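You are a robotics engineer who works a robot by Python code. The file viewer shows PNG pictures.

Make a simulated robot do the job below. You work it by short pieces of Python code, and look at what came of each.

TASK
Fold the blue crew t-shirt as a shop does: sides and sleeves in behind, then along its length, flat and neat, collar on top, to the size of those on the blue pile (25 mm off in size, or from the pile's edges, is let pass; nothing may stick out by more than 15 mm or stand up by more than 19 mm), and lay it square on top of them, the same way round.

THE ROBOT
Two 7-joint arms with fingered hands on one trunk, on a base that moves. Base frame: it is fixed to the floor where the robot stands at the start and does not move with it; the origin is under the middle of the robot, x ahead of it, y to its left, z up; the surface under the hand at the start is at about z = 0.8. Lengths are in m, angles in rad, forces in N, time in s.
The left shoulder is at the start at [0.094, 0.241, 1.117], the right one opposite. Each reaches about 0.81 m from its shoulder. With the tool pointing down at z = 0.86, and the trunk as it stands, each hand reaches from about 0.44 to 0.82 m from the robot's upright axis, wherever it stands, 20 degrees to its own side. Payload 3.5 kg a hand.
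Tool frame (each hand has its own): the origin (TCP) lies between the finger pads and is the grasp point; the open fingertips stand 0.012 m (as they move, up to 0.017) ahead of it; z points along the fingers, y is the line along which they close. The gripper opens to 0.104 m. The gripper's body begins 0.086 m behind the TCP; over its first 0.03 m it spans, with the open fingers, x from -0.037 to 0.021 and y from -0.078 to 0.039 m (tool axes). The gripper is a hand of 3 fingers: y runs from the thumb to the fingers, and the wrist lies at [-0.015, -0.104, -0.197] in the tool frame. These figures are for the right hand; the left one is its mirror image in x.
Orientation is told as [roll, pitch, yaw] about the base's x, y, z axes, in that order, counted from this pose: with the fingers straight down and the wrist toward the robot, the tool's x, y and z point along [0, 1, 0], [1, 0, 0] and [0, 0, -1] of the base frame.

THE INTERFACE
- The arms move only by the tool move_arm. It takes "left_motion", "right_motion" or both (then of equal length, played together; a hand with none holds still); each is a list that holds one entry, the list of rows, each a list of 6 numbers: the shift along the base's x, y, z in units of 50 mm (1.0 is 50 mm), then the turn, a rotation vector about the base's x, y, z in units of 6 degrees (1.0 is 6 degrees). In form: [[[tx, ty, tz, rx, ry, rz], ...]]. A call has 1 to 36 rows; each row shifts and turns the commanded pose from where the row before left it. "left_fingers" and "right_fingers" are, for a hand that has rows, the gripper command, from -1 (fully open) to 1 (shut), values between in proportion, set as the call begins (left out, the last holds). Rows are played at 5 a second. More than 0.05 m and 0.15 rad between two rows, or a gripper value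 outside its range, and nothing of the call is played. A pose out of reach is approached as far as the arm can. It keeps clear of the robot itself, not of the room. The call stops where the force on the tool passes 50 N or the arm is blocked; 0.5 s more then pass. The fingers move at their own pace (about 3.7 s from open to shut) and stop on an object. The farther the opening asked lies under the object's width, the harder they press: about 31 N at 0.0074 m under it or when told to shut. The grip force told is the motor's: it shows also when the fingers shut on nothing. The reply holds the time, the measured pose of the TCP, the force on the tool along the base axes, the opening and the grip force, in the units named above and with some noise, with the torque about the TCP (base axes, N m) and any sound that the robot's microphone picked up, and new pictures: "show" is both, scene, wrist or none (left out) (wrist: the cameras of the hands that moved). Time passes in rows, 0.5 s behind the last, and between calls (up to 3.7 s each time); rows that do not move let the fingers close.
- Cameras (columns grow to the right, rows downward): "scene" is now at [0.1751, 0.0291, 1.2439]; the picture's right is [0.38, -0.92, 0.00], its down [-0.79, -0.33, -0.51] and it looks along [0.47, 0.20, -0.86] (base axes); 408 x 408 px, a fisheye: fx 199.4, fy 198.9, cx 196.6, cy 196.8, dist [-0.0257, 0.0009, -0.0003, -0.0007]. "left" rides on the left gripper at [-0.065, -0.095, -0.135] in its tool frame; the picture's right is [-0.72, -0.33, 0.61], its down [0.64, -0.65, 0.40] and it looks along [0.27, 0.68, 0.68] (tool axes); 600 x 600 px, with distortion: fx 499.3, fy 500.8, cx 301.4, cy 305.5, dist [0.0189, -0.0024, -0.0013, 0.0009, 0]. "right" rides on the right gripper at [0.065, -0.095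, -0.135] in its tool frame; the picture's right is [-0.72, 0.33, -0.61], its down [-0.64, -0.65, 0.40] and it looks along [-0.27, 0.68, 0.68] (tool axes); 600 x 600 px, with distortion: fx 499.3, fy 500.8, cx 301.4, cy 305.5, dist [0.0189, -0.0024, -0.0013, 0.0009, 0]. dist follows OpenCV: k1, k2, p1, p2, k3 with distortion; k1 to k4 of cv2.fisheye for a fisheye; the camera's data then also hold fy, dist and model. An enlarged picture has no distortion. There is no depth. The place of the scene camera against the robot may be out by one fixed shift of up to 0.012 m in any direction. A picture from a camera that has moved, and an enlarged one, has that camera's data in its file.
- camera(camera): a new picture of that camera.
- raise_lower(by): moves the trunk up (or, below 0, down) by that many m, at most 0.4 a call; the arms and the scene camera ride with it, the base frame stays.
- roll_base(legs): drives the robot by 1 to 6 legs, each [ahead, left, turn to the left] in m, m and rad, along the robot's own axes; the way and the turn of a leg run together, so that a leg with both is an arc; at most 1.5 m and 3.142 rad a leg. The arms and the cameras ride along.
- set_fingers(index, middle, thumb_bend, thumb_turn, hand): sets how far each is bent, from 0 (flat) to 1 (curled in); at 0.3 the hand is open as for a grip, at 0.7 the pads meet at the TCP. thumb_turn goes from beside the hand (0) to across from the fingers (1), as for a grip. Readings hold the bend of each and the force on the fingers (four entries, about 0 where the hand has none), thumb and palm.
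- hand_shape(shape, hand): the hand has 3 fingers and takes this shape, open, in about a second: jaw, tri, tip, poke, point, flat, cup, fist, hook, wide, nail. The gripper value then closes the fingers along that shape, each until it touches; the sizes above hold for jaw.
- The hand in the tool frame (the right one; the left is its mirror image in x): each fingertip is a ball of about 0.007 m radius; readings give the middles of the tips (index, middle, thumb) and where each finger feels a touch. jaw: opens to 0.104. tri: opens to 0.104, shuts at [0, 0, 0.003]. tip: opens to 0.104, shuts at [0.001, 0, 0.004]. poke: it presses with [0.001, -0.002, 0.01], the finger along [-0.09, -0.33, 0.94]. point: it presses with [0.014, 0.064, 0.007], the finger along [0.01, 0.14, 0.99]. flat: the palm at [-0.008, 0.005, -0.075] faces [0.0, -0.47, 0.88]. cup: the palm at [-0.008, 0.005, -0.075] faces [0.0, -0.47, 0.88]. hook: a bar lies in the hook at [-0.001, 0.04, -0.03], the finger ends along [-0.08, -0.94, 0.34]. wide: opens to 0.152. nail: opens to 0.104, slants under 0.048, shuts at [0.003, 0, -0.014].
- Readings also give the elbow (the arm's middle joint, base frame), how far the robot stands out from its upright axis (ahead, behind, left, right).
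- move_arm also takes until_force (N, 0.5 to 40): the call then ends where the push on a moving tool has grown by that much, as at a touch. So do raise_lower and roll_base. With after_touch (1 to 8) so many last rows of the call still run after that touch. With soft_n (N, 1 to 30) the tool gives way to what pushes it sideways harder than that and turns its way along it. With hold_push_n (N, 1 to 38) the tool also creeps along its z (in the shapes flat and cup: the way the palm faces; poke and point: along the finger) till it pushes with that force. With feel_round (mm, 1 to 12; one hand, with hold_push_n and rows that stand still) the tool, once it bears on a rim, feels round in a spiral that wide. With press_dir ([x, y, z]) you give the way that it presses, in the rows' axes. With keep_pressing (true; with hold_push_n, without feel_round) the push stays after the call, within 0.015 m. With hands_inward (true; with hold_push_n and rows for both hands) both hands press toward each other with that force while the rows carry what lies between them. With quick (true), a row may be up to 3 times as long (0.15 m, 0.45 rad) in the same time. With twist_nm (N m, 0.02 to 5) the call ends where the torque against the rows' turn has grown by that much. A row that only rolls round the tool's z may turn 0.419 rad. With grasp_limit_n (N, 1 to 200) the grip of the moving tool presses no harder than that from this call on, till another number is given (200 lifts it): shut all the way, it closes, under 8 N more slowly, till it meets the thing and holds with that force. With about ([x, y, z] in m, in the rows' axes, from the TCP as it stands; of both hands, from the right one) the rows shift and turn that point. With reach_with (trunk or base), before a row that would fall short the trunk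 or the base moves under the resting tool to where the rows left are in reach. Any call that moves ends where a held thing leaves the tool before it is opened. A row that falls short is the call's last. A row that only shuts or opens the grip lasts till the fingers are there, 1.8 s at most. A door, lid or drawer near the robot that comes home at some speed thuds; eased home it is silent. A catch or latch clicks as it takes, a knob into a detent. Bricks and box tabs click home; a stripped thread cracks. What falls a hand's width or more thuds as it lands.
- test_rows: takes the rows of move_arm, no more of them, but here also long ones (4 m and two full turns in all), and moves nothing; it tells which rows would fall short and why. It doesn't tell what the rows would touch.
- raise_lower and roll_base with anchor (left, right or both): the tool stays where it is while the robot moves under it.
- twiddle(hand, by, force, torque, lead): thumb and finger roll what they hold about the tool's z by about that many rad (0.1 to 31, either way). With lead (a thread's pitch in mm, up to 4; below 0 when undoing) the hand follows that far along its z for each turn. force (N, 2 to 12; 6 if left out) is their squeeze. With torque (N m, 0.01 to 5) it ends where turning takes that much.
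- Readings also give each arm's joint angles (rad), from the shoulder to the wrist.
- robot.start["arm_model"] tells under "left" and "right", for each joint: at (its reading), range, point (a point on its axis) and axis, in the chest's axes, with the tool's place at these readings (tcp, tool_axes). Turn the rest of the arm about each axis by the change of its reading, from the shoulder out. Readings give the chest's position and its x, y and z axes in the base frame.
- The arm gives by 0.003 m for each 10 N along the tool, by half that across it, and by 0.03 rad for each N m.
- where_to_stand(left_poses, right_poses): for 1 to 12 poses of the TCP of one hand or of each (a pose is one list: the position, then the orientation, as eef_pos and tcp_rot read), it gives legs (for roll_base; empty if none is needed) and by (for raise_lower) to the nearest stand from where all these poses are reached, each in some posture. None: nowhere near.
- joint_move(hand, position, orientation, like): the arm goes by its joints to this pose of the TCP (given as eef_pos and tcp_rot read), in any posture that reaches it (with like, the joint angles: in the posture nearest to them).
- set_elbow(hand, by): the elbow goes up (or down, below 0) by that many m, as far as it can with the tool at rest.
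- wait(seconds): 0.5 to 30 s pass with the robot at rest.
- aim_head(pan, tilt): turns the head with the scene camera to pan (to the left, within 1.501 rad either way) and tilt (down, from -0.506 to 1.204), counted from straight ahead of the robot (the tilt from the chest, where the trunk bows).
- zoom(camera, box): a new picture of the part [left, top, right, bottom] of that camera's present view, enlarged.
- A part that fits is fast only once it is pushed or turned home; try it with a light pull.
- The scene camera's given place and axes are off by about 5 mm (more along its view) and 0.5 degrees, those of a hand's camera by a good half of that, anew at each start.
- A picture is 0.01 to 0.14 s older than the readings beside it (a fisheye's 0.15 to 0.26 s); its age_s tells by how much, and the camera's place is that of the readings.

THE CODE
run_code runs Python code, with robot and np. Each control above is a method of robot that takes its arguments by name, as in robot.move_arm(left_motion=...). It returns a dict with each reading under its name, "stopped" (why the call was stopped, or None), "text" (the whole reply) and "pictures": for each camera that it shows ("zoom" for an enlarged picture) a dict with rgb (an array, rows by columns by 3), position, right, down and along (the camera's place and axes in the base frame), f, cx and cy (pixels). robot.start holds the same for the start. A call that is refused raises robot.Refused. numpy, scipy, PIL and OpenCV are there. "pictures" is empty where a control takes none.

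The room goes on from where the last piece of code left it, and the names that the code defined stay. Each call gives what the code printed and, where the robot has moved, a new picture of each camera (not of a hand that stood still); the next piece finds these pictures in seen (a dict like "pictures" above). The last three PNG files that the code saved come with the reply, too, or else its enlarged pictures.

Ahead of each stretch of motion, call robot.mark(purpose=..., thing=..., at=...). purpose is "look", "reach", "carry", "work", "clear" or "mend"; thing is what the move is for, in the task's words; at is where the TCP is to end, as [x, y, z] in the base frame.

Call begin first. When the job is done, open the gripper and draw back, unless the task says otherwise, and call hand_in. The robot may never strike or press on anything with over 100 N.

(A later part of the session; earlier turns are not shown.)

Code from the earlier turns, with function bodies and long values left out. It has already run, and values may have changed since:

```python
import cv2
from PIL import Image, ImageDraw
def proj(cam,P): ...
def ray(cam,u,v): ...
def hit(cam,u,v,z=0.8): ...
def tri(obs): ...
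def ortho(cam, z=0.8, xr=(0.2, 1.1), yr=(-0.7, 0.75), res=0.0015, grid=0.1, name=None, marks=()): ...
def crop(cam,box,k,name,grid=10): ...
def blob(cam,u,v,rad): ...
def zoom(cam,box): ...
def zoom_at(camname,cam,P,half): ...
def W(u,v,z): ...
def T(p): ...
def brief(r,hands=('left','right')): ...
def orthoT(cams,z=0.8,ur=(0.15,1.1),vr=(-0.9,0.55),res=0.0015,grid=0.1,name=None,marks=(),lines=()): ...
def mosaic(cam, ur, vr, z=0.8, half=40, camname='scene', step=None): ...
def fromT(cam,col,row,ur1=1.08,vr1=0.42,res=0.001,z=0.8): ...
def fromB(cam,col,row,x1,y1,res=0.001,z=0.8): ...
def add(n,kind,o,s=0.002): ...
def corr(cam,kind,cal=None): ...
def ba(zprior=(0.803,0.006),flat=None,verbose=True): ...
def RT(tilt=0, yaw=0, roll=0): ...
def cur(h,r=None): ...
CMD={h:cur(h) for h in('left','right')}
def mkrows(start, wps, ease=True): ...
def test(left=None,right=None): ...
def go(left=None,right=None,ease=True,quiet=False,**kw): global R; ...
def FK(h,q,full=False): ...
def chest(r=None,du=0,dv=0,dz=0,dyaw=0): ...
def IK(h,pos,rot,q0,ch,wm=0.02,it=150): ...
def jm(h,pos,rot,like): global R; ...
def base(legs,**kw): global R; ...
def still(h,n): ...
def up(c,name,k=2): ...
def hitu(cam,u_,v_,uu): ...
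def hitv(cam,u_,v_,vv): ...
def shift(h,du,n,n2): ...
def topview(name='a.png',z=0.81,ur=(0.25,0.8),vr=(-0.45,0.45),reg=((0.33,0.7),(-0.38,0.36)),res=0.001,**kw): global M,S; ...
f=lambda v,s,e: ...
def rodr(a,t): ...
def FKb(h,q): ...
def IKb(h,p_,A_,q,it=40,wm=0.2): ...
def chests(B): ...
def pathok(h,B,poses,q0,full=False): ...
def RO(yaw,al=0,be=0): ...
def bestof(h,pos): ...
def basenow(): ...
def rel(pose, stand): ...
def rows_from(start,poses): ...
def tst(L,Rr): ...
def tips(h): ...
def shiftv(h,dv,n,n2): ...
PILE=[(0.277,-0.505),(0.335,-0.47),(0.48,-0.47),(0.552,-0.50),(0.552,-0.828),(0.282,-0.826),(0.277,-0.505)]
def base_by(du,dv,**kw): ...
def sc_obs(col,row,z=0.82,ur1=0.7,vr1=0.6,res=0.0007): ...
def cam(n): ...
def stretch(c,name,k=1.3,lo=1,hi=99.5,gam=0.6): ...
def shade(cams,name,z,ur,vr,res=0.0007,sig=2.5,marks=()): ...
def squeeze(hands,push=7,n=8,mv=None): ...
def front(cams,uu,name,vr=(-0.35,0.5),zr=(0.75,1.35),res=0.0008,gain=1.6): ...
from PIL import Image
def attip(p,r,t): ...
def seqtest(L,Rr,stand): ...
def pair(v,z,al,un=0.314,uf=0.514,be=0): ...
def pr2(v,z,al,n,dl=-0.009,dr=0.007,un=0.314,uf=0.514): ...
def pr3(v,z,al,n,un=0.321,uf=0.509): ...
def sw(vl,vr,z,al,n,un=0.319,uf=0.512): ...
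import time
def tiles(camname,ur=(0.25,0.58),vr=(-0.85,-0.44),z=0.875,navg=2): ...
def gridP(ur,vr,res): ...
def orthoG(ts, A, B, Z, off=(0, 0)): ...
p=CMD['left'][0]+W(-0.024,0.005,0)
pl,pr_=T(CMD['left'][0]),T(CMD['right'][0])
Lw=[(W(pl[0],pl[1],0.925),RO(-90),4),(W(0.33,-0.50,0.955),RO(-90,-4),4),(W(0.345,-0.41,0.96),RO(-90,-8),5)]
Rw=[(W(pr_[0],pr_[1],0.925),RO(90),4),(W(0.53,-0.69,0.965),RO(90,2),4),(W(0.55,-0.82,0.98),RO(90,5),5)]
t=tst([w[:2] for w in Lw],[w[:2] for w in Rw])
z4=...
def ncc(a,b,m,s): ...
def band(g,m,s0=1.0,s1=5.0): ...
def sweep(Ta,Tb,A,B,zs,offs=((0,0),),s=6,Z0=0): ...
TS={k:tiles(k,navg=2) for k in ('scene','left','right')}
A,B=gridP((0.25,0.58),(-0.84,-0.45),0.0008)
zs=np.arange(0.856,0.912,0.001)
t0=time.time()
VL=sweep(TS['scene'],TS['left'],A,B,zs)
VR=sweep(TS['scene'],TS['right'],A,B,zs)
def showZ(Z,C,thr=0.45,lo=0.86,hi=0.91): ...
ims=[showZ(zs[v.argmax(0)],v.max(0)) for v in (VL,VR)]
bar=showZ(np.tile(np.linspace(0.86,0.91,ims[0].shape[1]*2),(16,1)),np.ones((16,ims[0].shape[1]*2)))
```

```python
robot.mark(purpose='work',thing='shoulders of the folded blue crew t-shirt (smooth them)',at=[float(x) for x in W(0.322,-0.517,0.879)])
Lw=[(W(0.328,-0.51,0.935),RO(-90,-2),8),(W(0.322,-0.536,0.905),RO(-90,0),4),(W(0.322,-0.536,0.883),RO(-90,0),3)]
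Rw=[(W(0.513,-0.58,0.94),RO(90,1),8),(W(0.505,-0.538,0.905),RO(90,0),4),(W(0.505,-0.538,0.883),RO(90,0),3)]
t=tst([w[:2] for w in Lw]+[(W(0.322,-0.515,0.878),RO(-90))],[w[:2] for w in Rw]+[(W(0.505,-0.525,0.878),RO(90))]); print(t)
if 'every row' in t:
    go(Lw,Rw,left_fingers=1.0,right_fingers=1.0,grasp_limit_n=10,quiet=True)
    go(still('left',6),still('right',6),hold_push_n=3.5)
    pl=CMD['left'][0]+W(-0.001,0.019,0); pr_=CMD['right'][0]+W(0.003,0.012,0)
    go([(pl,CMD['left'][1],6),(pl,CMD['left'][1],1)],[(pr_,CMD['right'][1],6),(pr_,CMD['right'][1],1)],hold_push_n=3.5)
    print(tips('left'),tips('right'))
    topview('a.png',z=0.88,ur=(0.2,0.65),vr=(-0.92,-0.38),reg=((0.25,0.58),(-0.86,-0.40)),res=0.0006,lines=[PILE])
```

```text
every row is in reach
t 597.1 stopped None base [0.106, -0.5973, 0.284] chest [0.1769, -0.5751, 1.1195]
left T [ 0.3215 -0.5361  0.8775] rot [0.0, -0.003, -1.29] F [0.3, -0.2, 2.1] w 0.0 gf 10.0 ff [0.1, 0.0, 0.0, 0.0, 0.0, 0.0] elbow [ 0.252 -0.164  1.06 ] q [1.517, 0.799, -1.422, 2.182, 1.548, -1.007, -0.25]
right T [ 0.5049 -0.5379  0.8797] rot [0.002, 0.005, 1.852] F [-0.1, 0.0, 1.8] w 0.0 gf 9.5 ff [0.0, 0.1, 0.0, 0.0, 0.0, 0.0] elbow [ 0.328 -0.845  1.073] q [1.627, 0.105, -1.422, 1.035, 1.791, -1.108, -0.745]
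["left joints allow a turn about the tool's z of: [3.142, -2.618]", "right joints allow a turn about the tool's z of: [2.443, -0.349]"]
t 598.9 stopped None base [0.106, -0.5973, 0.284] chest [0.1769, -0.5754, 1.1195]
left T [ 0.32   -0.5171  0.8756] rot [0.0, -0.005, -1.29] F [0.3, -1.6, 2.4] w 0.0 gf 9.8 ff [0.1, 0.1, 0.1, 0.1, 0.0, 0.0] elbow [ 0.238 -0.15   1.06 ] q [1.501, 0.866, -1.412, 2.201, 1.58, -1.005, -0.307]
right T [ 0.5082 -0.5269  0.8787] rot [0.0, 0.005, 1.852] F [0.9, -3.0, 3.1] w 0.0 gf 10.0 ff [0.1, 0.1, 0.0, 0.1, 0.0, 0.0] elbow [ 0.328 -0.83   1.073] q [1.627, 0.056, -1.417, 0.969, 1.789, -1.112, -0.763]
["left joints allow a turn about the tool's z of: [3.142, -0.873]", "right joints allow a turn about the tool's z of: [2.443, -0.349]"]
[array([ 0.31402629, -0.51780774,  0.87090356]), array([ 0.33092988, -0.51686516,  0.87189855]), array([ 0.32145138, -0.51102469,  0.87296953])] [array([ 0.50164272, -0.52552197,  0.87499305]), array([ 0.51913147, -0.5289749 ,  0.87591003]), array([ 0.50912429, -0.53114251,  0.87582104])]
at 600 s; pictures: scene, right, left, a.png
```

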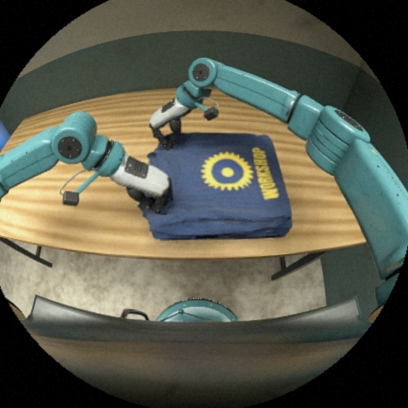

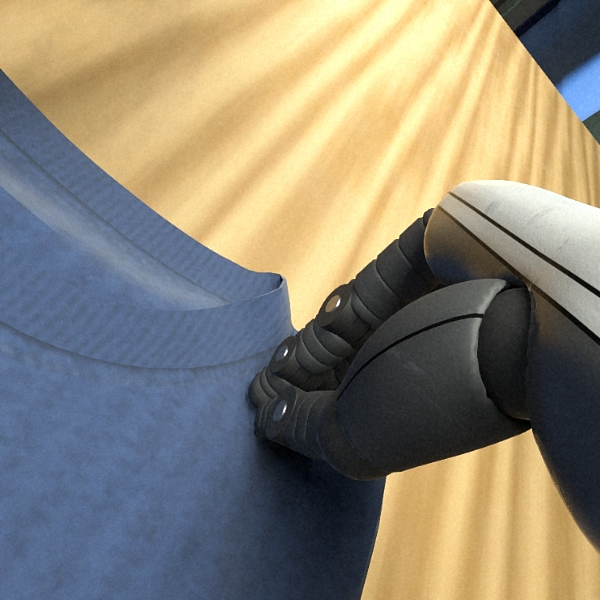

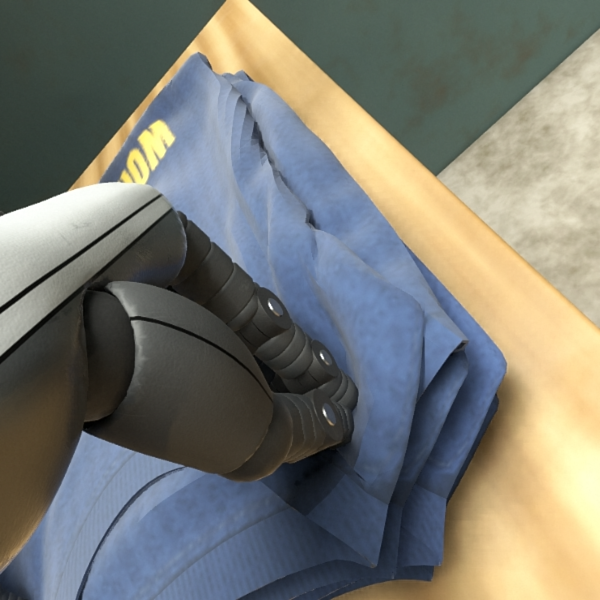

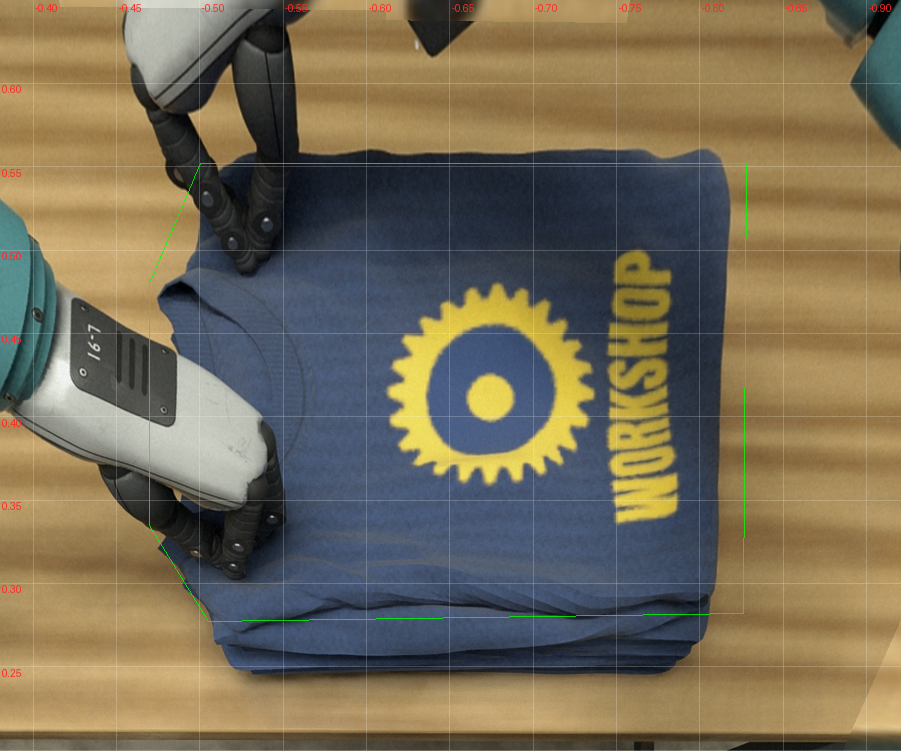

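```python
robot.mark(purpose='clear',thing='folded blue crew t-shirt',at=[float(x) for x in W(0.36,-0.33,0.96)])
pl,pr_=T(CMD['left'][0]),T(CMD['right'][0])
go([(W(pl[0],pl[1],0.925),RO(-90),4)],[(W(pr_[0],pr_[1],0.925),RO(90),4)],quiet=True)
Lw=[(W(0.36,-0.43,0.955),RO(-90,-6),5),(W(0.43,-0.33,0.95),RO(-90,-14),9)]
Rw=[(W(0.52,-0.66,0.975),RO(90,2),5),(W(0.52,-0.95,0.96),RO(90,14),9)]
t=tst([w[:2] for w in Lw],[w[:2] for w in Rw]); print(t)
if 'every row' in t:
    go(Lw,Rw,left_fingers=-1,right_fingers=-1,grasp_limit_n=200)
    topview('a.png',z=0.88,ur=(0.2,0.65),vr=(-0.92,-0.38),reg=((0.25,0.58),(-0.86,-0.40)),res=0.0006,lines=[PILE])
    z4=zoom('scene',[130,110,310,260]); up(z4,'z4.png',2)
```

```text
every row is in reach
t 604.3 stopped None base [0.106, -0.5973, 0.284] chest [0.1772, -0.5752, 1.1195]
left T [ 0.4307 -0.3297  0.9484] rot [0.004, -0.237, -1.286] F [-0.9, -0.2, 0.5] w 0.0974 gf 0.0 ff [0.1, 0.1, 0.0, 0.1, 0.0, 0.0] elbow [ 0.18  -0.102  1.078] q [1.461, 1.117, -1.131, 1.555, 2.243, -1.367, -1.199]
right T [ 0.52   -0.949   0.9587] rot [-0.003, -0.251, 1.857] F [1.0, 0.0, 0.7] w 0.1036 gf 0.0 ff [0.0, 0.1, 0.0, 0.1, 0.0, 0.0] elbow [ 0.264 -1.031  1.096] q [1.644, 0.757, -1.114, 0.653, 2.128, -1.773, -1.56]
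["left joints allow a turn about the tool's z of: [2.094, -3.84]", "right joints allow a turn about the tool's z of: [4.014, -0.175]"]
at 606 s; pictures: scene, right, left, a.png, z4.png
```

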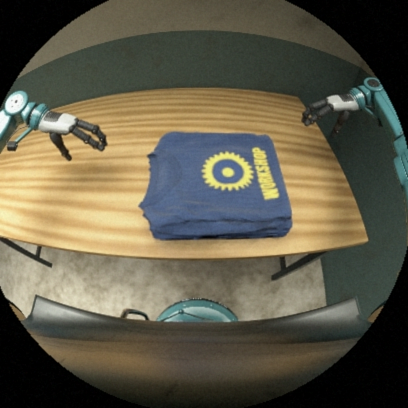

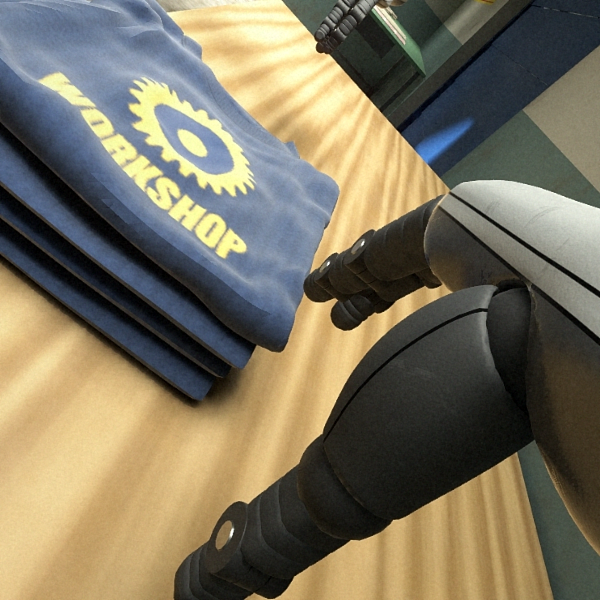

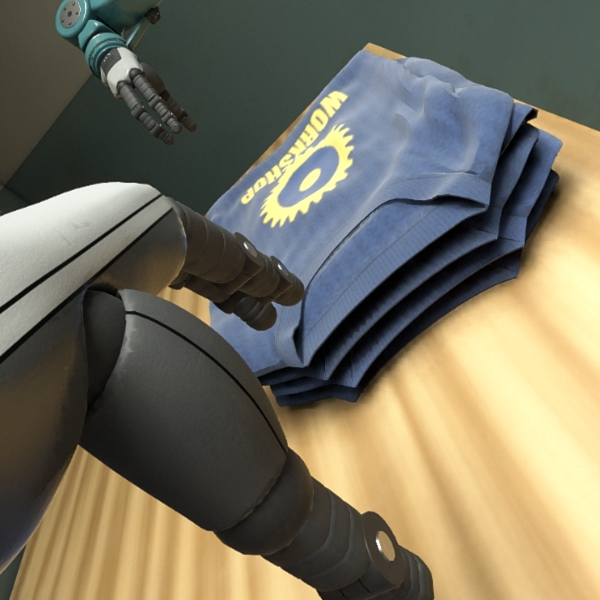

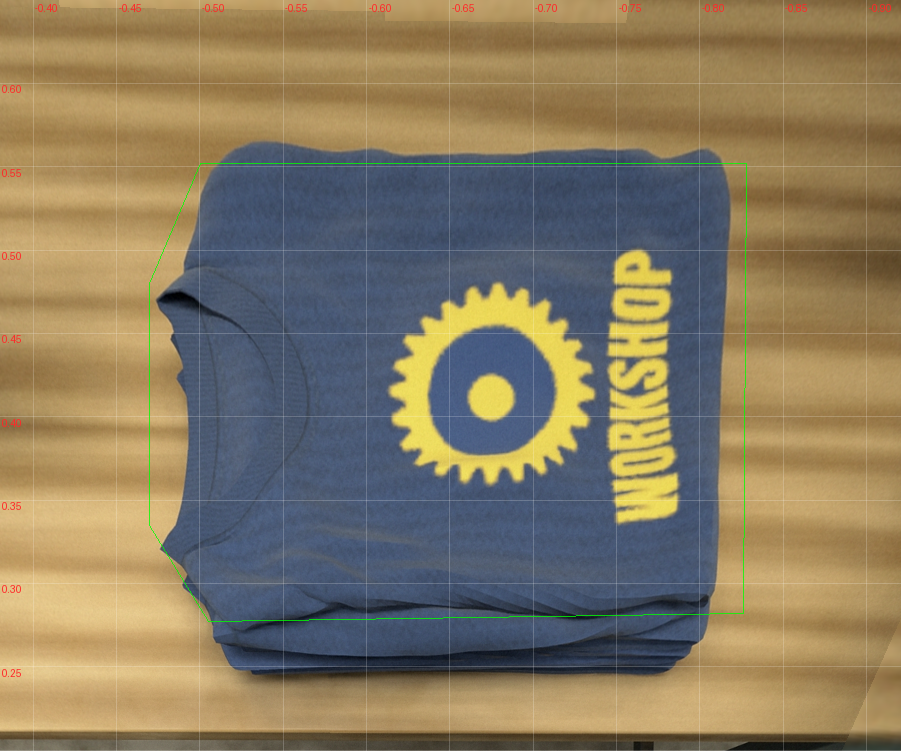

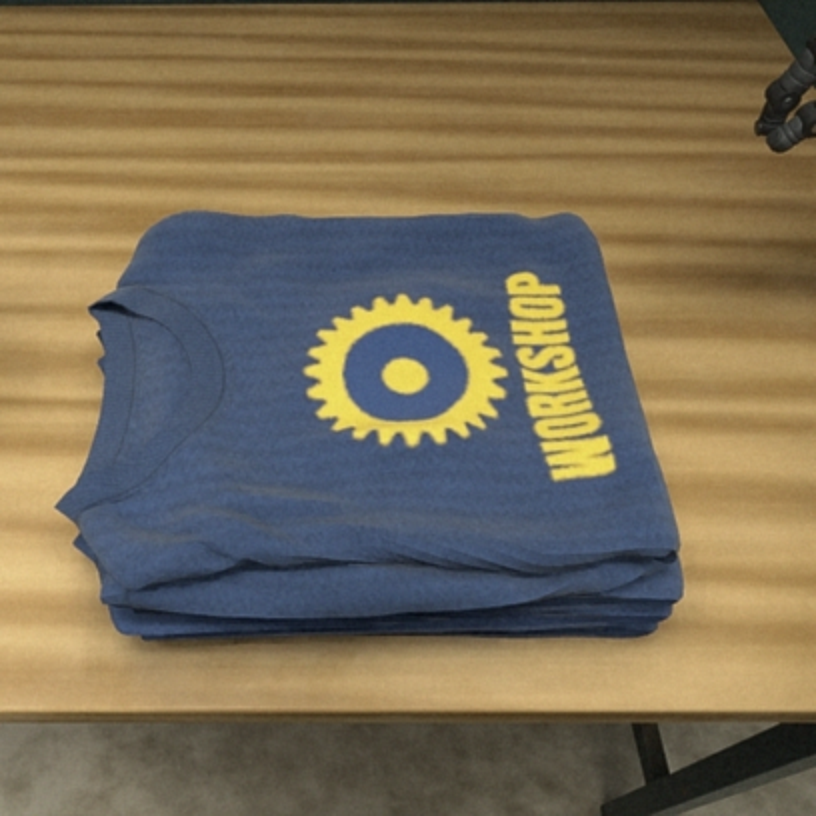

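```python
TA=tiles('scene',navg=4); TL=tiles('left',navg=1); TR=tiles('right',navg=1)
SA=corr(cam('scene'),'scene')
robot.mark(purpose='look',thing='folded blue crew t-shirt on the pile',at=[float(x) for x in cur('right')[0]])
r=robot.aim_head(pan=-1.0,tilt=1.0)
SB=corr(cam('scene'),'scene'); print(T(SA['position']),T(SB['position']))
TB=tiles('scene',navg=4)
orthoT([SB]+[dict(c,rgb=c['rgb'].astype(np.uint8)) for c in TB],z=0.88,ur=(0.2,0.65),vr=(-0.92,-0.38),res=0.0006,grid=0.05,name='b.png',lines=[PILE])
```

```text
[ 0.11632453 -0.60288015  1.23543991] [ 0.08008419 -0.66647535  1.2354399 ]
at 626 s; pictures: scene, b.png
```

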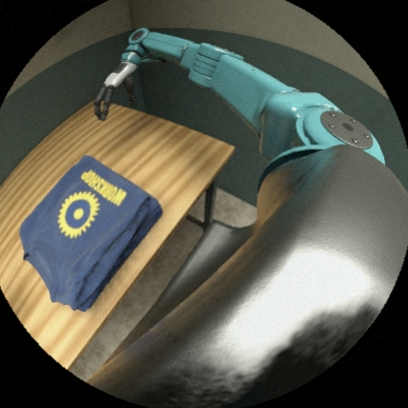

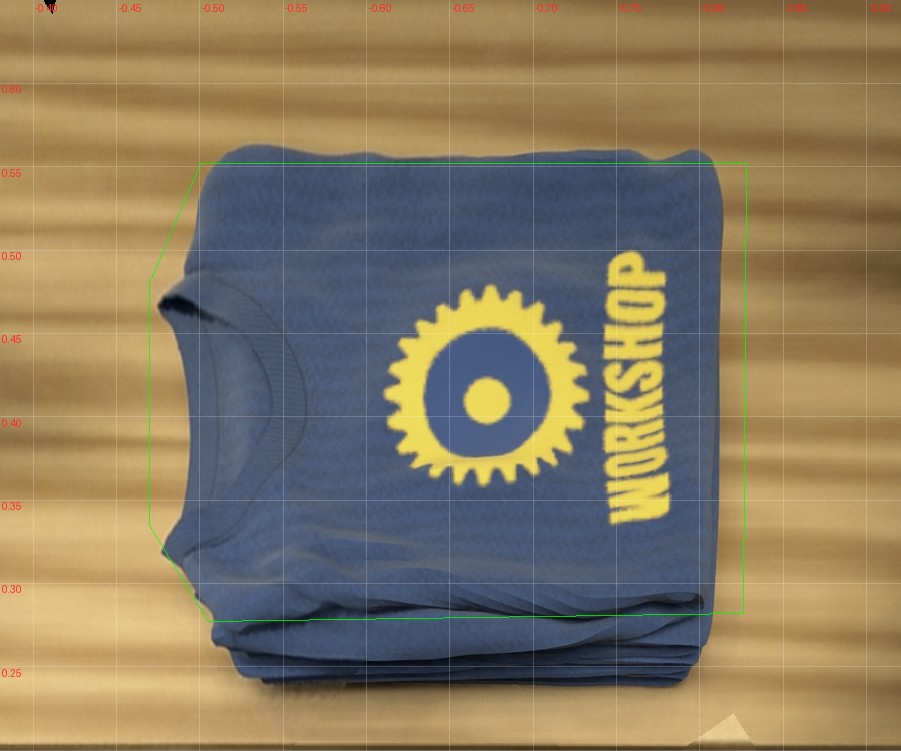

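```python
A,B=gridP((0.24,0.58),(-0.84,-0.45),0.0005)
ga,ma=orthoG(TA,A,B,0.882); gb,mb=orthoG(TB,A,B,0.882)
a=band(ga,ma,1.2,7); b=band(gb,mb,1.2,7)
bl=T(SB['position'])-T(SA['position']); blen=np.hypot(bl[0],bl[1]); e=bl[:2]/blen; n_=np.array([-e[1],e[0]])
def shiftim(x,du,dv): # sample x at (u+du,v+dv)
    M_=np.float32([[1,0,-dv/0.0005],[0,1,-du/0.0005]]); return cv2.warpAffine(x,M_,x.shape[::-1],flags=cv2.INTER_LINEAR|cv2.WARP_INVERSE_MAP)
ds=np.arange(-0.009,0.0071,0.0002); ps=np.arange(-0.003,0.0031,0.0005)
t0=time.time(); vol=np.zeros((len(ps),len(ds))+A.shape,np.float16)
for i,p in enumerate(ps):
    for j,d in enumerate(ds):
        o=e*d+n_*p; c,w=ncc(a,shiftim(b,*o),ma*shiftim(mb,*o),9); vol[i,j]=c*(w>0.5)
print(time.time()-t0)
best=vol.reshape(-1,*A.shape).astype(np.float32); idx=best.argmax(0); C=best.max(0); Pp=ps[idx//len(ds)]; D=ds[idx%len(ds)]
Z=1.2354-(1.2354-0.882)/(1-D/blen)
ims=[showZ(Z,C,0.5,0.86,0.91),showZ(Pp,C,0.5,-0.003,0.003)]
Image.fromarray(np.hstack(ims)).save('h.png'); print(np.median(C[ma>0]))
```

```text
50.33692669868469
0.9140625
at 626 s; pictures: h.png
```

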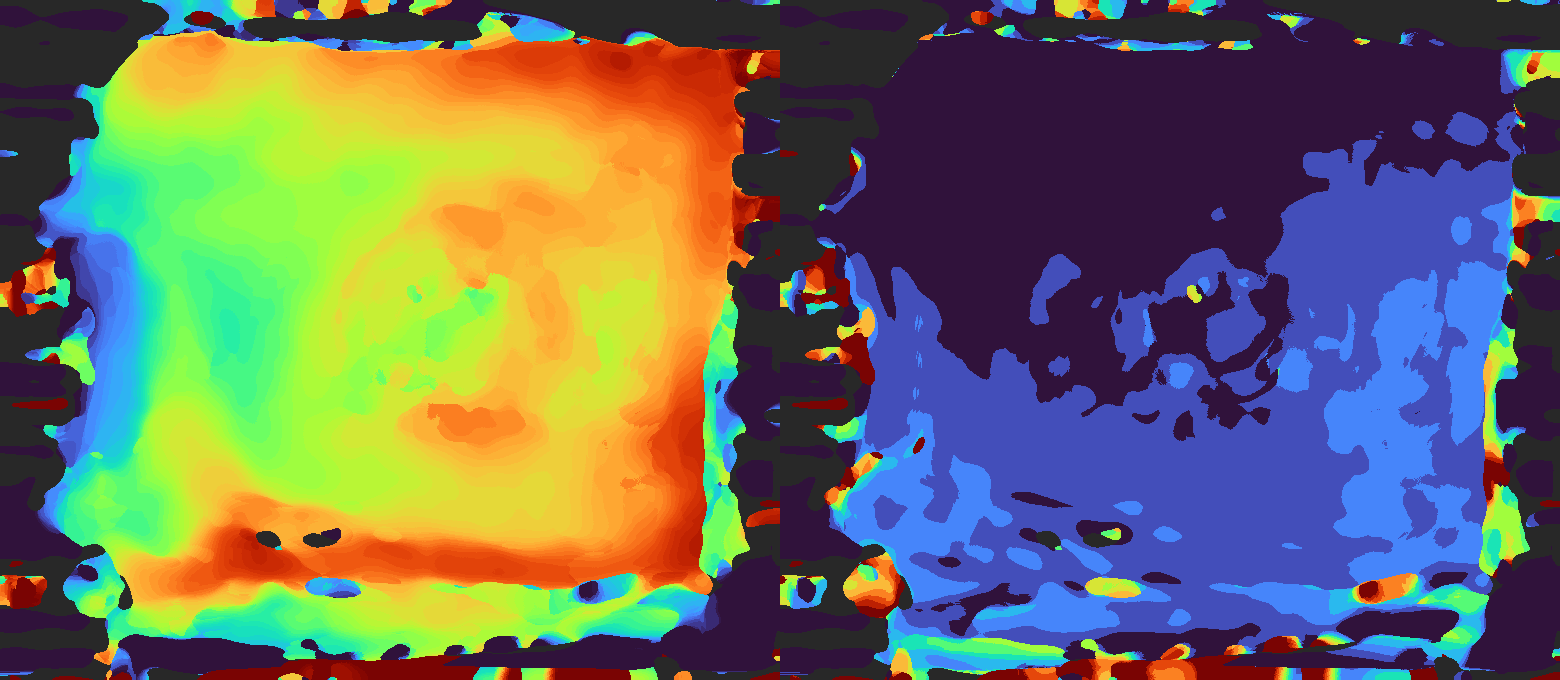

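```python
del vol,best
# perpendicular residual field
ps=np.arange(-0.005,-0.0009,0.0004); ds2=np.arange(-0.008,0.0041,0.0004)
Cb=np.full(A.shape,-1,np.float32); Pb=np.zeros(A.shape,np.float32)
for p in ps:
    for d in ds2:
        o=e*d+n_*p; c,w=ncc(a,shiftim(b,*o),ma*shiftim(mb,*o),12); c=c*(w>0.8); k=c>Cb; Cb[k]=c[k]; Pb[k]=p
inside=(A>0.30)&(A<0.54)&(B<-0.52)&(B>-0.80)&(Cb>0.85)
X=lambda a_,b_: np.stack([np.ones_like(a_),a_-0.41,b_+0.65],-1)
cp=np.linalg.lstsq(X(A[inside],B[inside]),Pb[inside],rcond=None)[0]; print('perp',cp,np.std(Pb[inside]-X(A[inside],B[inside])@cp))
Pf=(X(A,B)@cp).astype(np.float32); rr,cc=np.mgrid[:A.shape[0],:A.shape[1]].astype(np.float32)
ds=np.arange(-0.009,0.0071,0.0001); Cb=np.full(A.shape,-1,np.float32); D=np.zeros(A.shape,np.float32)
for d in ds:
    mx=(cc-(e[1]*d+n_[1]*Pf)/0.0005).astype(np.float32); my=(rr-(e[0]*d+n_[0]*Pf)/0.0005).astype(np.float32)
    c,w=ncc(a,cv2.remap(b,mx,my,cv2.INTER_LINEAR),ma*cv2.remap(mb,mx,my,cv2.INTER_LINEAR),7); c=c*(w>0.5); k=c>Cb; Cb[k]=c[k]; D[k]=d
CA=T(SA['position']); good=(Cb>0.7)&(ma>0)
Ds=cv2.GaussianBlur(D*good,(0,0),4)/np.maximum(cv2.GaussianBlur(good.astype(np.float32),(0,0),4),1e-3)
def surf(par,Dm=Ds):
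    Z=CA[2]-(CA[2]-0.882)/(1-Dm/blen)+X(A,B)@par
    k=(CA[2]-Z)/(CA[2]-0.882); return CA[0]+(A-CA[0])*k,CA[1]+(B-CA[1])*k,Z
sl=(slice(None,None,2),slice(None,None,2))
a2=band(ga[sl],ma[sl],1.0,4)
res=[]
for nm,TT in (('left',TL),('right',TR)):
    V_=[]; dz=np.arange(-0.02,0.0051,0.0005)
    for z in dz:
        uu,vv,Z=surf(np.array([z,0,0])); g,m=orthoG(TT,uu[sl],vv[sl],Z[sl]); m=m*good[sl]; c,w=ncc(a2,band(g,m,1.0,4),m,12); V_.append(c*(w>0.7))
    V_=np.array(V_); res.append((dz[V_.argmax(0)],V_.max(0)))
Image.fromarray(np.hstack([showZ(r_[0],r_[1],0.3,-0.02,0.005) for r_ in res])).resize((1560,680)).save('h.png')
for r_ in res:
    k=r_[1]>0.4; print(k.sum(),np.percentile(r_[0][k],[10,25,50,75,90]))
```

```text
perp [-0.00266081 -0.00387601 -0.00214384] 0.00020464702496471337
39950 [-0.014  -0.0125 -0.0105 -0.0085 -0.0035]
27789 [-0.0135 -0.012  -0.011  -0.0085 -0.001 ]
at 626 s; pictures: h.png
```

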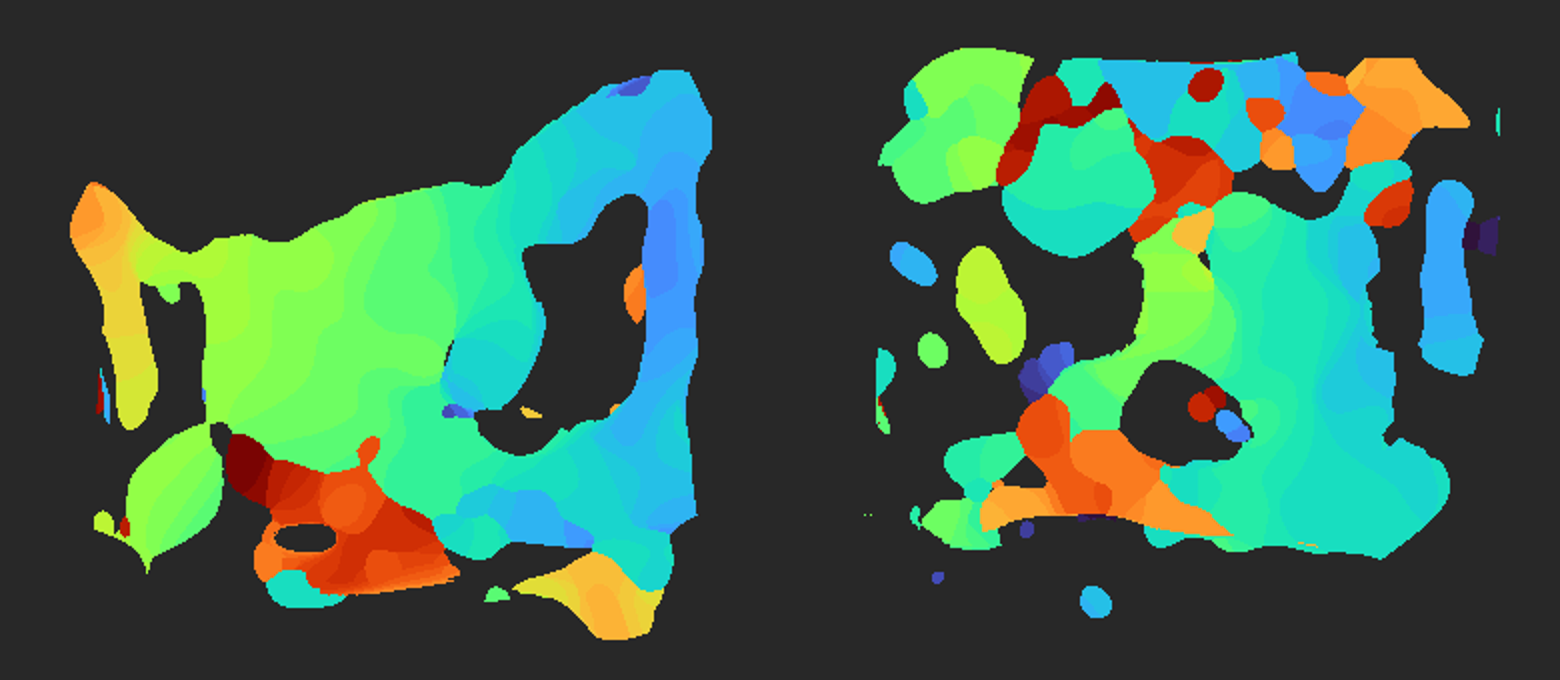

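```python
As,Bs=A[sl],B[sl]
xs=np.concatenate([X(As,Bs)[r_[1]>0.45] for r_ in res]); ys=np.concatenate([r_[0][r_[1]>0.45] for r_ in res])
par=np.array([-0.0102,0,0.026])
for it in range(6):
    k=np.abs(xs@par-ys)<0.0025; par=np.linalg.lstsq(xs[k],ys[k],rcond=None)[0]
print(par,k.mean(),np.std((xs@par-ys)[k]))
uu,vv,Z=surf(par)
from scipy import ndimage as ndi
gd=ndi.binary_opening(good,iterations=5)
def hmap(uu,vv,Z,gd,name,lo=0.862,hi=0.898):
    r0=0.0005; H=np.full((760,860),np.nan,np.float32)
    ri=((0.60-uu[gd])/r0).round().astype(int); ci=((-0.43-vv[gd])/r0).round().astype(int); ok=(ri>=0)&(ri<760)&(ci>=0)&(ci<860)
    o=np.argsort(Z[gd][ok]); H[ri[ok][o],ci[ok][o]]=Z[gd][ok][o]
    m=~np.isnan(H); Hs=cv2.GaussianBlur(np.where(m,H,0),(0,0),1.5)/np.maximum(cv2.GaussianBlur(m.astype(np.float32),(0,0),1.5),1e-3); m2=cv2.GaussianBlur(m.astype(np.float32),(0,0),1.5)>0.3
    I=Image.fromarray(showZ(Hs,m2.astype(float),0.5,lo,hi)); Dr=ImageDraw.Draw(I)
    Dr.line([((-0.43-p[1])/r0,(0.60-p[0])/r0) for p in PILE],fill=(255,255,255))
    for u_ in np.arange(0.265,0.56,0.025):
        for v_ in np.arange(-0.48,-0.83,-0.03):
            r_,c_=int((0.60-u_)/r0),int((-0.43-v_)/r0)
            if m2[r_,c_]: Dr.text((c_-6,r_-5),f'{(Hs[r_,c_]-0.86)*1000:.0f}',fill=(0,0,0))
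    I.save(name); return np.where(m2,Hs,np.nan)
H=hmap(uu,vv,Z,gd,'h.png')
top=gd&(uu>0.283)&(uu<0.543)&(vv<-0.50)&(vv>-0.805)
print(np.percentile((Z[top]-0.86)*1000,[1,10,50,90,98,99.8]).round(1))
```

```text
[-0.01009568 -0.00095308  0.02906502] 0.8979775911487041 0.0008583340057509546
[ 4.7 13.8 19.5 27.7 31.6 36.7]
at 626 s; pictures: h.png
```

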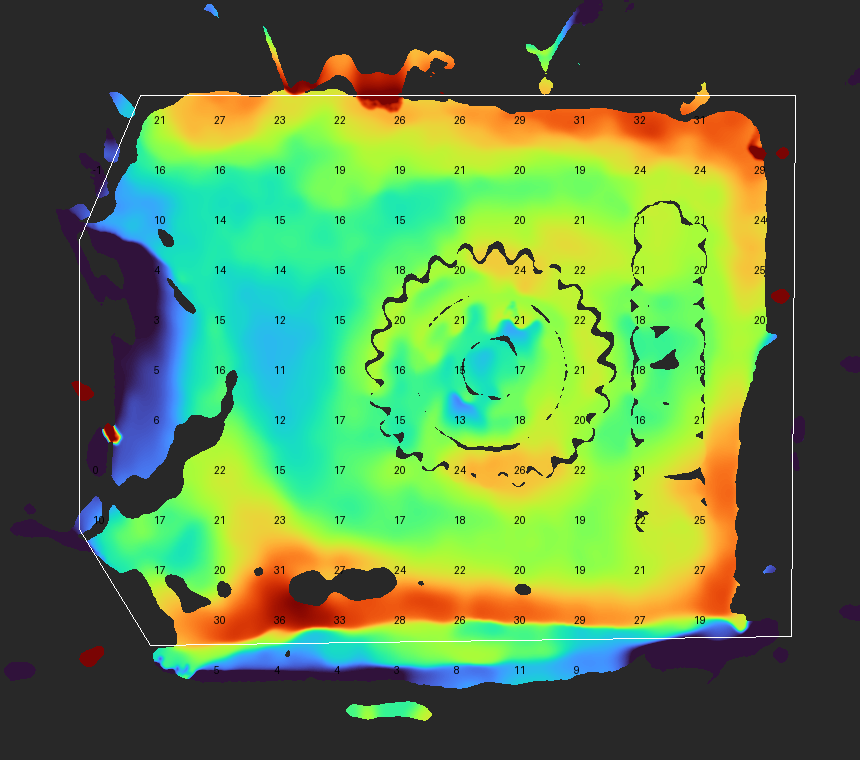

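```python
H0=H.copy()
robot.mark(purpose='work',thing='high spots of the folded blue crew t-shirt (pat them flat)',at=[float(x) for x in W(0.297,-0.575,0.88)])
Lw=[(W(0.33,-0.52,0.95),RO(-90,-4),11),(W(0.299,-0.575,0.92),RO(-90,0),5),(W(0.299,-0.575,0.882),RO(-90,0),4)]
Rw=[(W(0.53,-0.82,0.955),RO(90,4),11),(W(0.527,-0.785,0.92),RO(90,0),5),(W(0.527,-0.785,0.882),RO(90,0),4)]
t=tst([w[:2] for w in Lw],[w[:2] for w in Rw]); print(t)
if 'every row' in t:
    go(Lw,Rw,left_fingers=1.0,right_fingers=1.0,grasp_limit_n=10,quiet=True)
    go(shift('left',-0.004,6,2),still('right',8),hold_push_n=6)
    print(tips('left'),tips('right'))
    z4=zoom('scene',[10,130,180,330]); up(z4,'z4.png',2)
```

```text
every row is in reach
t 632.5 stopped None base [0.106, -0.5973, 0.284] chest [0.1768, -0.575, 1.119]
left T [ 0.2962 -0.5745  0.8795] rot [0.003, 0.0, -1.286] F [1.2, 0.5, 6.0] w 0.0 gf 9.9 ff [0.0, 0.0, 0.0, 0.0, 0.0, 0.1] elbow [ 0.275 -0.193  1.063] q [1.56, 0.682, -1.48, 2.238, 1.426, -0.993, -0.033]
right T [ 0.5268 -0.7838  0.8794] rot [-0.004, -0.005, 1.859] F [0.8, -0.7, 6.1] w 0.0 gf 9.7 ff [0.0, 0.1, 0.1, 0.1, 0.0, 0.0] elbow [ 0.284 -0.997  1.063] q [1.548, 0.627, -1.272, 1.157, 1.915, -1.337, -1.131]
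["left joints allow a turn about the tool's z of: [3.316, -2.443]", "right joints allow a turn about the tool's z of: [3.84, -0.698]"]
[array([ 0.28937046, -0.57611593,  0.87517962]), array([ 0.30816336, -0.57671014,  0.87763601]), array([ 0.29826151, -0.56861319,  0.87740631])] [array([ 0.52170987, -0.7819559 ,  0.87518869]), array([ 0.53771489, -0.78460275,  0.87643916]), array([ 0.52793236, -0.78833437,  0.87548148])]
at 633 s; pictures: scene, right, left, z4.png
```

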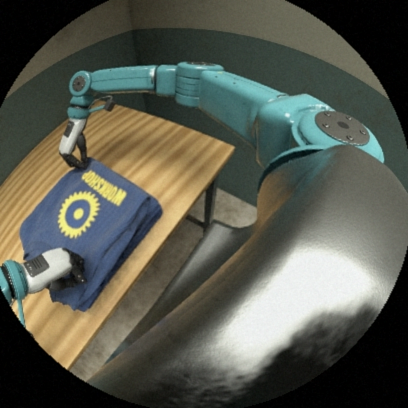

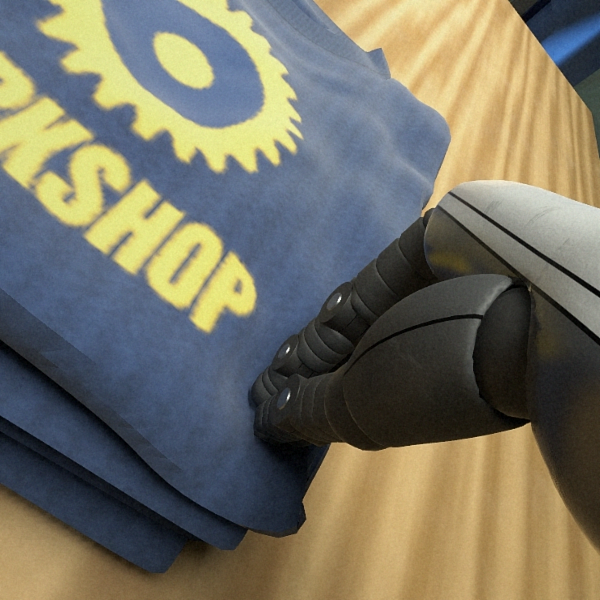

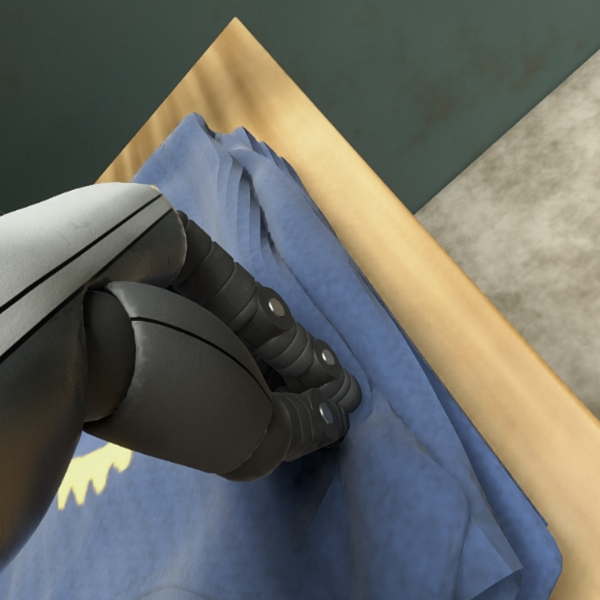

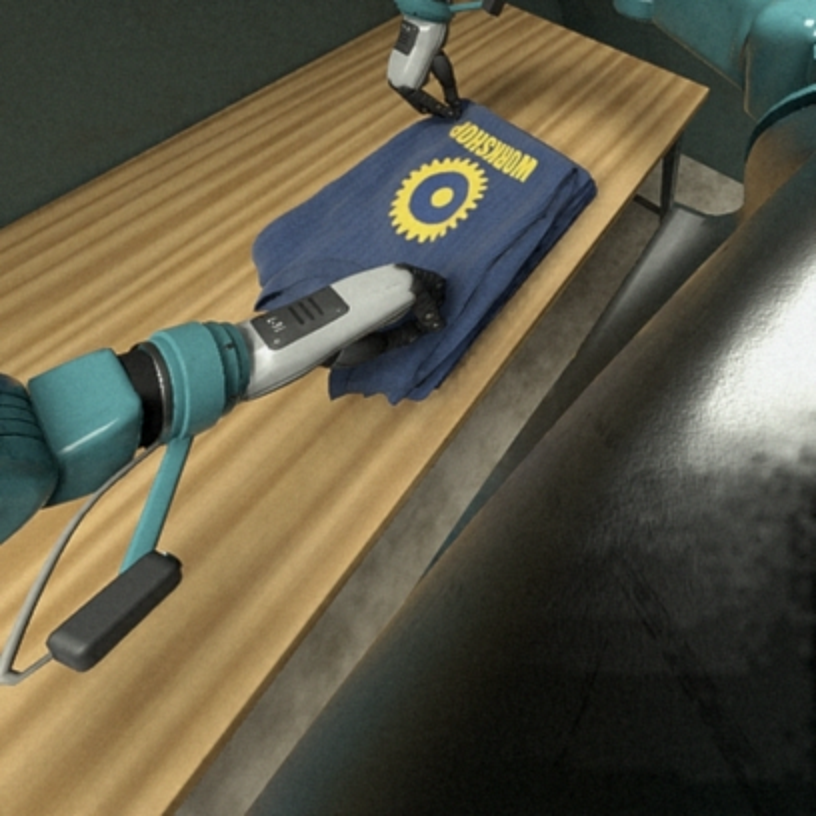

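```python
def pat(pl,pr_,n=4,push=6):
    a_,b_=T(CMD['left'][0]),T(CMD['right'][0])
    Lw=[(W(a_[0],a_[1],0.915),RO(-90),3),(W(pl[0],pl[1],0.915),RO(-90),n),(W(pl[0],pl[1],0.882),RO(-90),3)]
    Rw=[(W(b_[0],b_[1],0.915),RO(90),3),(W(pr_[0],pr_[1],0.915),RO(90),n),(W(pr_[0],pr_[1],0.882),RO(90),3)]
    t=tst([w[:2] for w in Lw],[w[:2] for w in Rw])
    assert 'every row' in t,t
    go(Lw,Rw,quiet=True); go(still('left',6),still('right',6),hold_push_n=push)
pat((0.296,-0.665),(0.532,-0.715))
a_,b_=T(CMD['left'][0]),T(CMD['right'][0])
Lw=[(W(a_[0],a_[1],0.92),RO(-90),3),(W(0.28,-0.56,0.955),RO(-93,-3),5),(W(0.27,-0.40,0.96),RO(-95,-8),6)]
Rw=[(W(b_[0],b_[1],0.92),RO(90),3),(W(0.48,-0.81,0.965),RO(90,5),5),(W(0.40,-0.92,0.96),RO(92,12),6)]
t=tst([w[:2] for w in Lw],[w[:2] for w in Rw]); print(t)
if 'every row' in t:
    go(Lw,Rw,left_fingers=-0.25,right_fingers=-0.25,grasp_limit_n=200)
    SB2=corr(cam('scene'),'scene'); TB2=tiles('scene',navg=3)
    orthoT([SB2]+[dict(c,rgb=c['rgb'].astype(np.uint8)) for c in TB2],z=0.88,ur=(0.2,0.65),vr=(-0.92,-0.38),res=0.0006,grid=0.05,name='b.png',lines=[PILE])
```

```text
t 636.4 stopped None base [0.106, -0.5973, 0.284] chest [0.1768, -0.575, 1.1186]
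left T [ 0.2949 -0.6649  0.8793] rot [0.002, 0.002, -1.288] F [-0.2, 0.9, 5.0] w 0.0 gf 9.8 ff [0.0, 0.0, 0.0, 0.0, 0.0, 0.1] elbow [ 0.316 -0.282  1.06 ] q [1.587, 0.36, -1.511, 2.063, 1.321, -1.009, 0.14]
right T [ 0.5318 -0.7149  0.8796] rot [0.005, 0.0, 1.85] F [0.1, -1.7, 5.9] w 0.0 gf 9.9 ff [0.0, 0.0, 0.1, 0.1, 0.0, 0.0] elbow [ 0.305 -0.957  1.064] q [1.573, 0.48, -1.306, 1.126, 1.873, -1.278, -1.014]
["left joints allow a turn about the tool's z of: [3.142, -2.618]", "right joints allow a turn about the tool's z of: [3.491, -0.524]"]
every row is in reach
t 639.7 stopped None base [0.106, -0.5973, 0.284] chest [0.1774, -0.5749, 1.1186]
left T [ 0.2696 -0.4002  0.9573] rot [0.009, -0.141, -1.367] F [-0.4, -0.4, -0.3] w 0.0644 gf 0.0 ff [0.1, 0.0, 0.0, 0.0, 0.0, 0.0] elbow [ 0.104 -0.068  1.101] q [1.443, 1.403, -1.114, 2.335, 2.162, -1.117, -0.826]
right T [ 0.4004 -0.9196  0.9564] rot [-0.014, -0.202, 1.892] F [0.8, 0.1, 0.5] w 0.0644 gf 0.1 ff [0.0, 0.0, 0.0, 0.0, 0.0, 0.0] elbow [ 0.148 -1.119  1.087] q [1.442, 1.243, -1.087, 1.592, 2.272, -1.464, -1.272]
["left joints allow a turn about the tool's z of: [3.142, -0.349]", "right joints allow a turn about the tool's z of: [3.84, -1.92]"]
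at 640 s; pictures: scene, right, left, b.png
```

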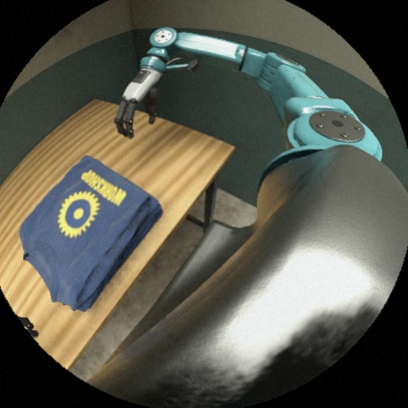

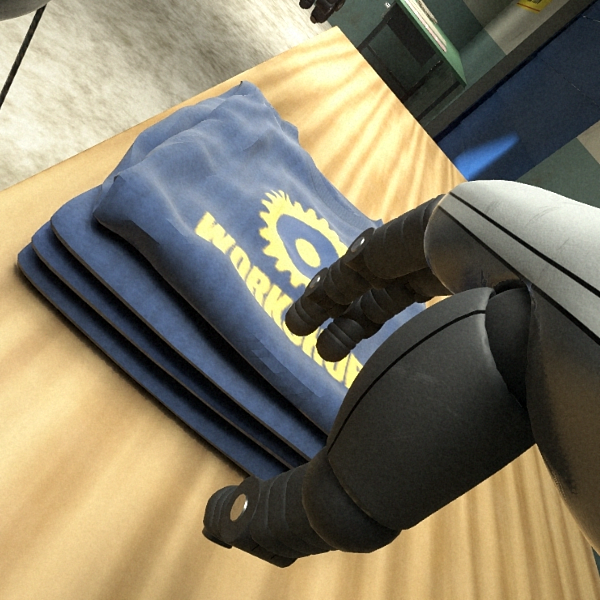

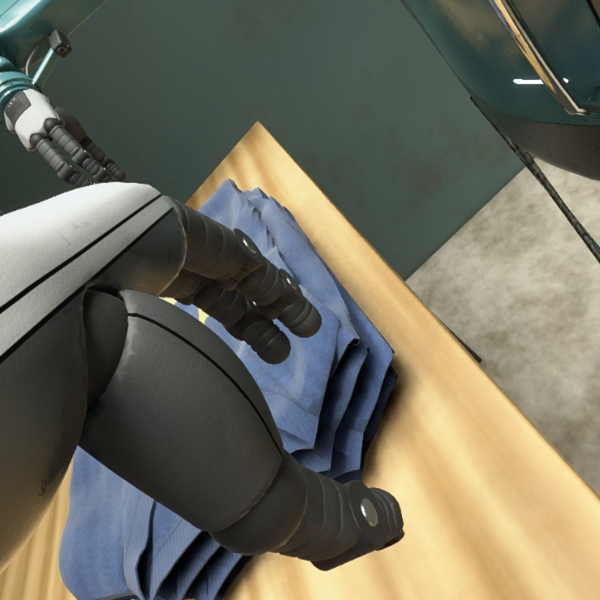

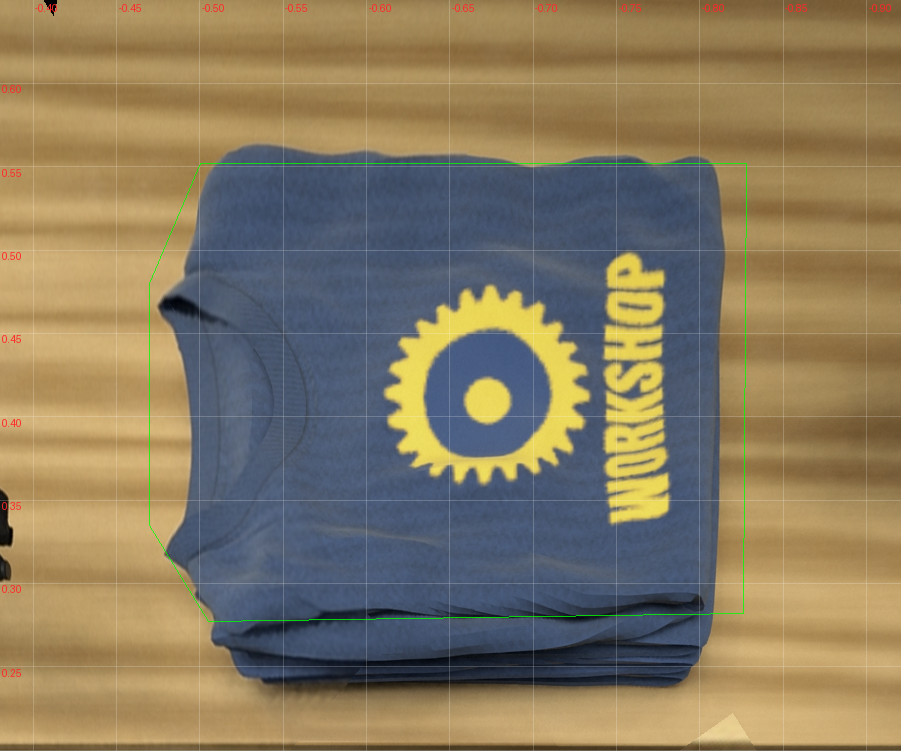

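```python
robot.mark(purpose='work',thing='near edge of the folded blue crew t-shirt (square it)',at=[float(x) for x in W(0.268,-0.555,0.872)])
thb=(0,-0.039,0.003)
def pp(u,z,n):
    rl,rr=RO(-98),RO(98)
    return (attip(W(u,-0.518,z),rl,thb),rl,n),(attip(W(u,-0.736,z),rr,thb),rr,n)
seq=[pp(0.243,0.925,8),pp(0.241,0.861,5),pp(0.263,0.861,5),pp(0.273,0.868,4),pp(0.273,0.868,2)]
t=tst([s[0][:2] for s in seq],[s[1][:2] for s in seq]); print(t)
if 'every row' in t:
    go([s[0] for s in seq],[s[1] for s in seq])
    print(tips('left'),tips('right'))
    z4=zoom('scene',[10,130,180,330]); up(z4,'z4.png',2)
```

```text
every row is in reach
Traceback (most recent call last):
  File "code172", line 9, in <module>
    go([s[0] for s in seq],[s[1] for s in seq])
    ~~^^^^^^^^^^^^^^^^^^^^^^^^^^^^^^^^^^^^^^^^^
  File "code9", line 32, in go
    assert np.linalg.norm(a[:,:3],axis=1).max()<=1.0 and np.linalg.norm(a[:,3:],axis=1).max()<=1.43,(h,np.linalg.norm(a[:,:3],axis=1).max(),np.linalg.norm(a[:,3:],axis=1).max())
           ^^^^^^^^^^^^^^^^^^^^^^^^^^^^^^^^^^^^^^^^^^^^^^^^^^^^^^^^^^^^^^^^^^^^^^^^^^^^^^^^^^^^^^^^
AssertionError: ('right', np.float64(1.0144868936099607), np.float64(0.4103778757404116))
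at 640 s; pictures: scene
```

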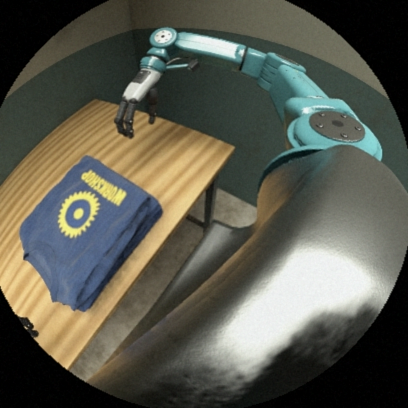

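```python
seq=[pp(0.243,0.925,11),pp(0.241,0.861,5),pp(0.263,0.861,5),pp(0.273,0.868,4),pp(0.273,0.868,2)]
go([s[0] for s in seq],[s[1] for s in seq])
print(tips('left'),tips('right'))
z4=zoom('scene',[30,170,180,330]); up(z4,'z4.png',2)
```

```text
t 645.3 stopped None base [0.106, -0.5973, 0.284] chest [0.1772, -0.575, 1.1188]
left T [ 0.2673 -0.5562  0.8691] rot [-0.007, 0.002, -1.421] F [-0.5, -0.2, -0.3] w 0.0653 gf 0.0 ff [0.1, 0.2, 0.1, 0.0, 0.0, 0.1] elbow [ 0.26  -0.178  1.049] q [1.492, 0.742, -1.452, 2.304, 1.484, -1.019, -0.194]
right T [ 0.2681 -0.6979  0.8681] rot [-0.004, 0.005, 1.997] F [-1.2, 0.2, 0.8] w 0.0655 gf 0.1 ff [0.0, 1.4, 0.0, 0.0, 0.0, 0.0] elbow [ 0.22  -1.067  1.047] q [1.412, 0.929, -1.361, 2.354, 1.569, -1.054, -0.368]
["left joints allow a turn about the tool's z of: [3.316, -0.524]", "right joints allow a turn about the tool's z of: [0.349, -3.316]"]
[array([ 0.256466  , -0.59376045,  0.86446262]), array([ 0.27247805, -0.59774732,  0.86474421]), array([ 0.27248613, -0.51510298,  0.86638567])] [array([ 0.25633098, -0.65990075,  0.86377839]), array([ 0.27284859, -0.65602764,  0.86403848]), array([ 0.27407622, -0.73827596,  0.86480487])]
at 645 s; pictures: scene, right, left, z4.png
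```

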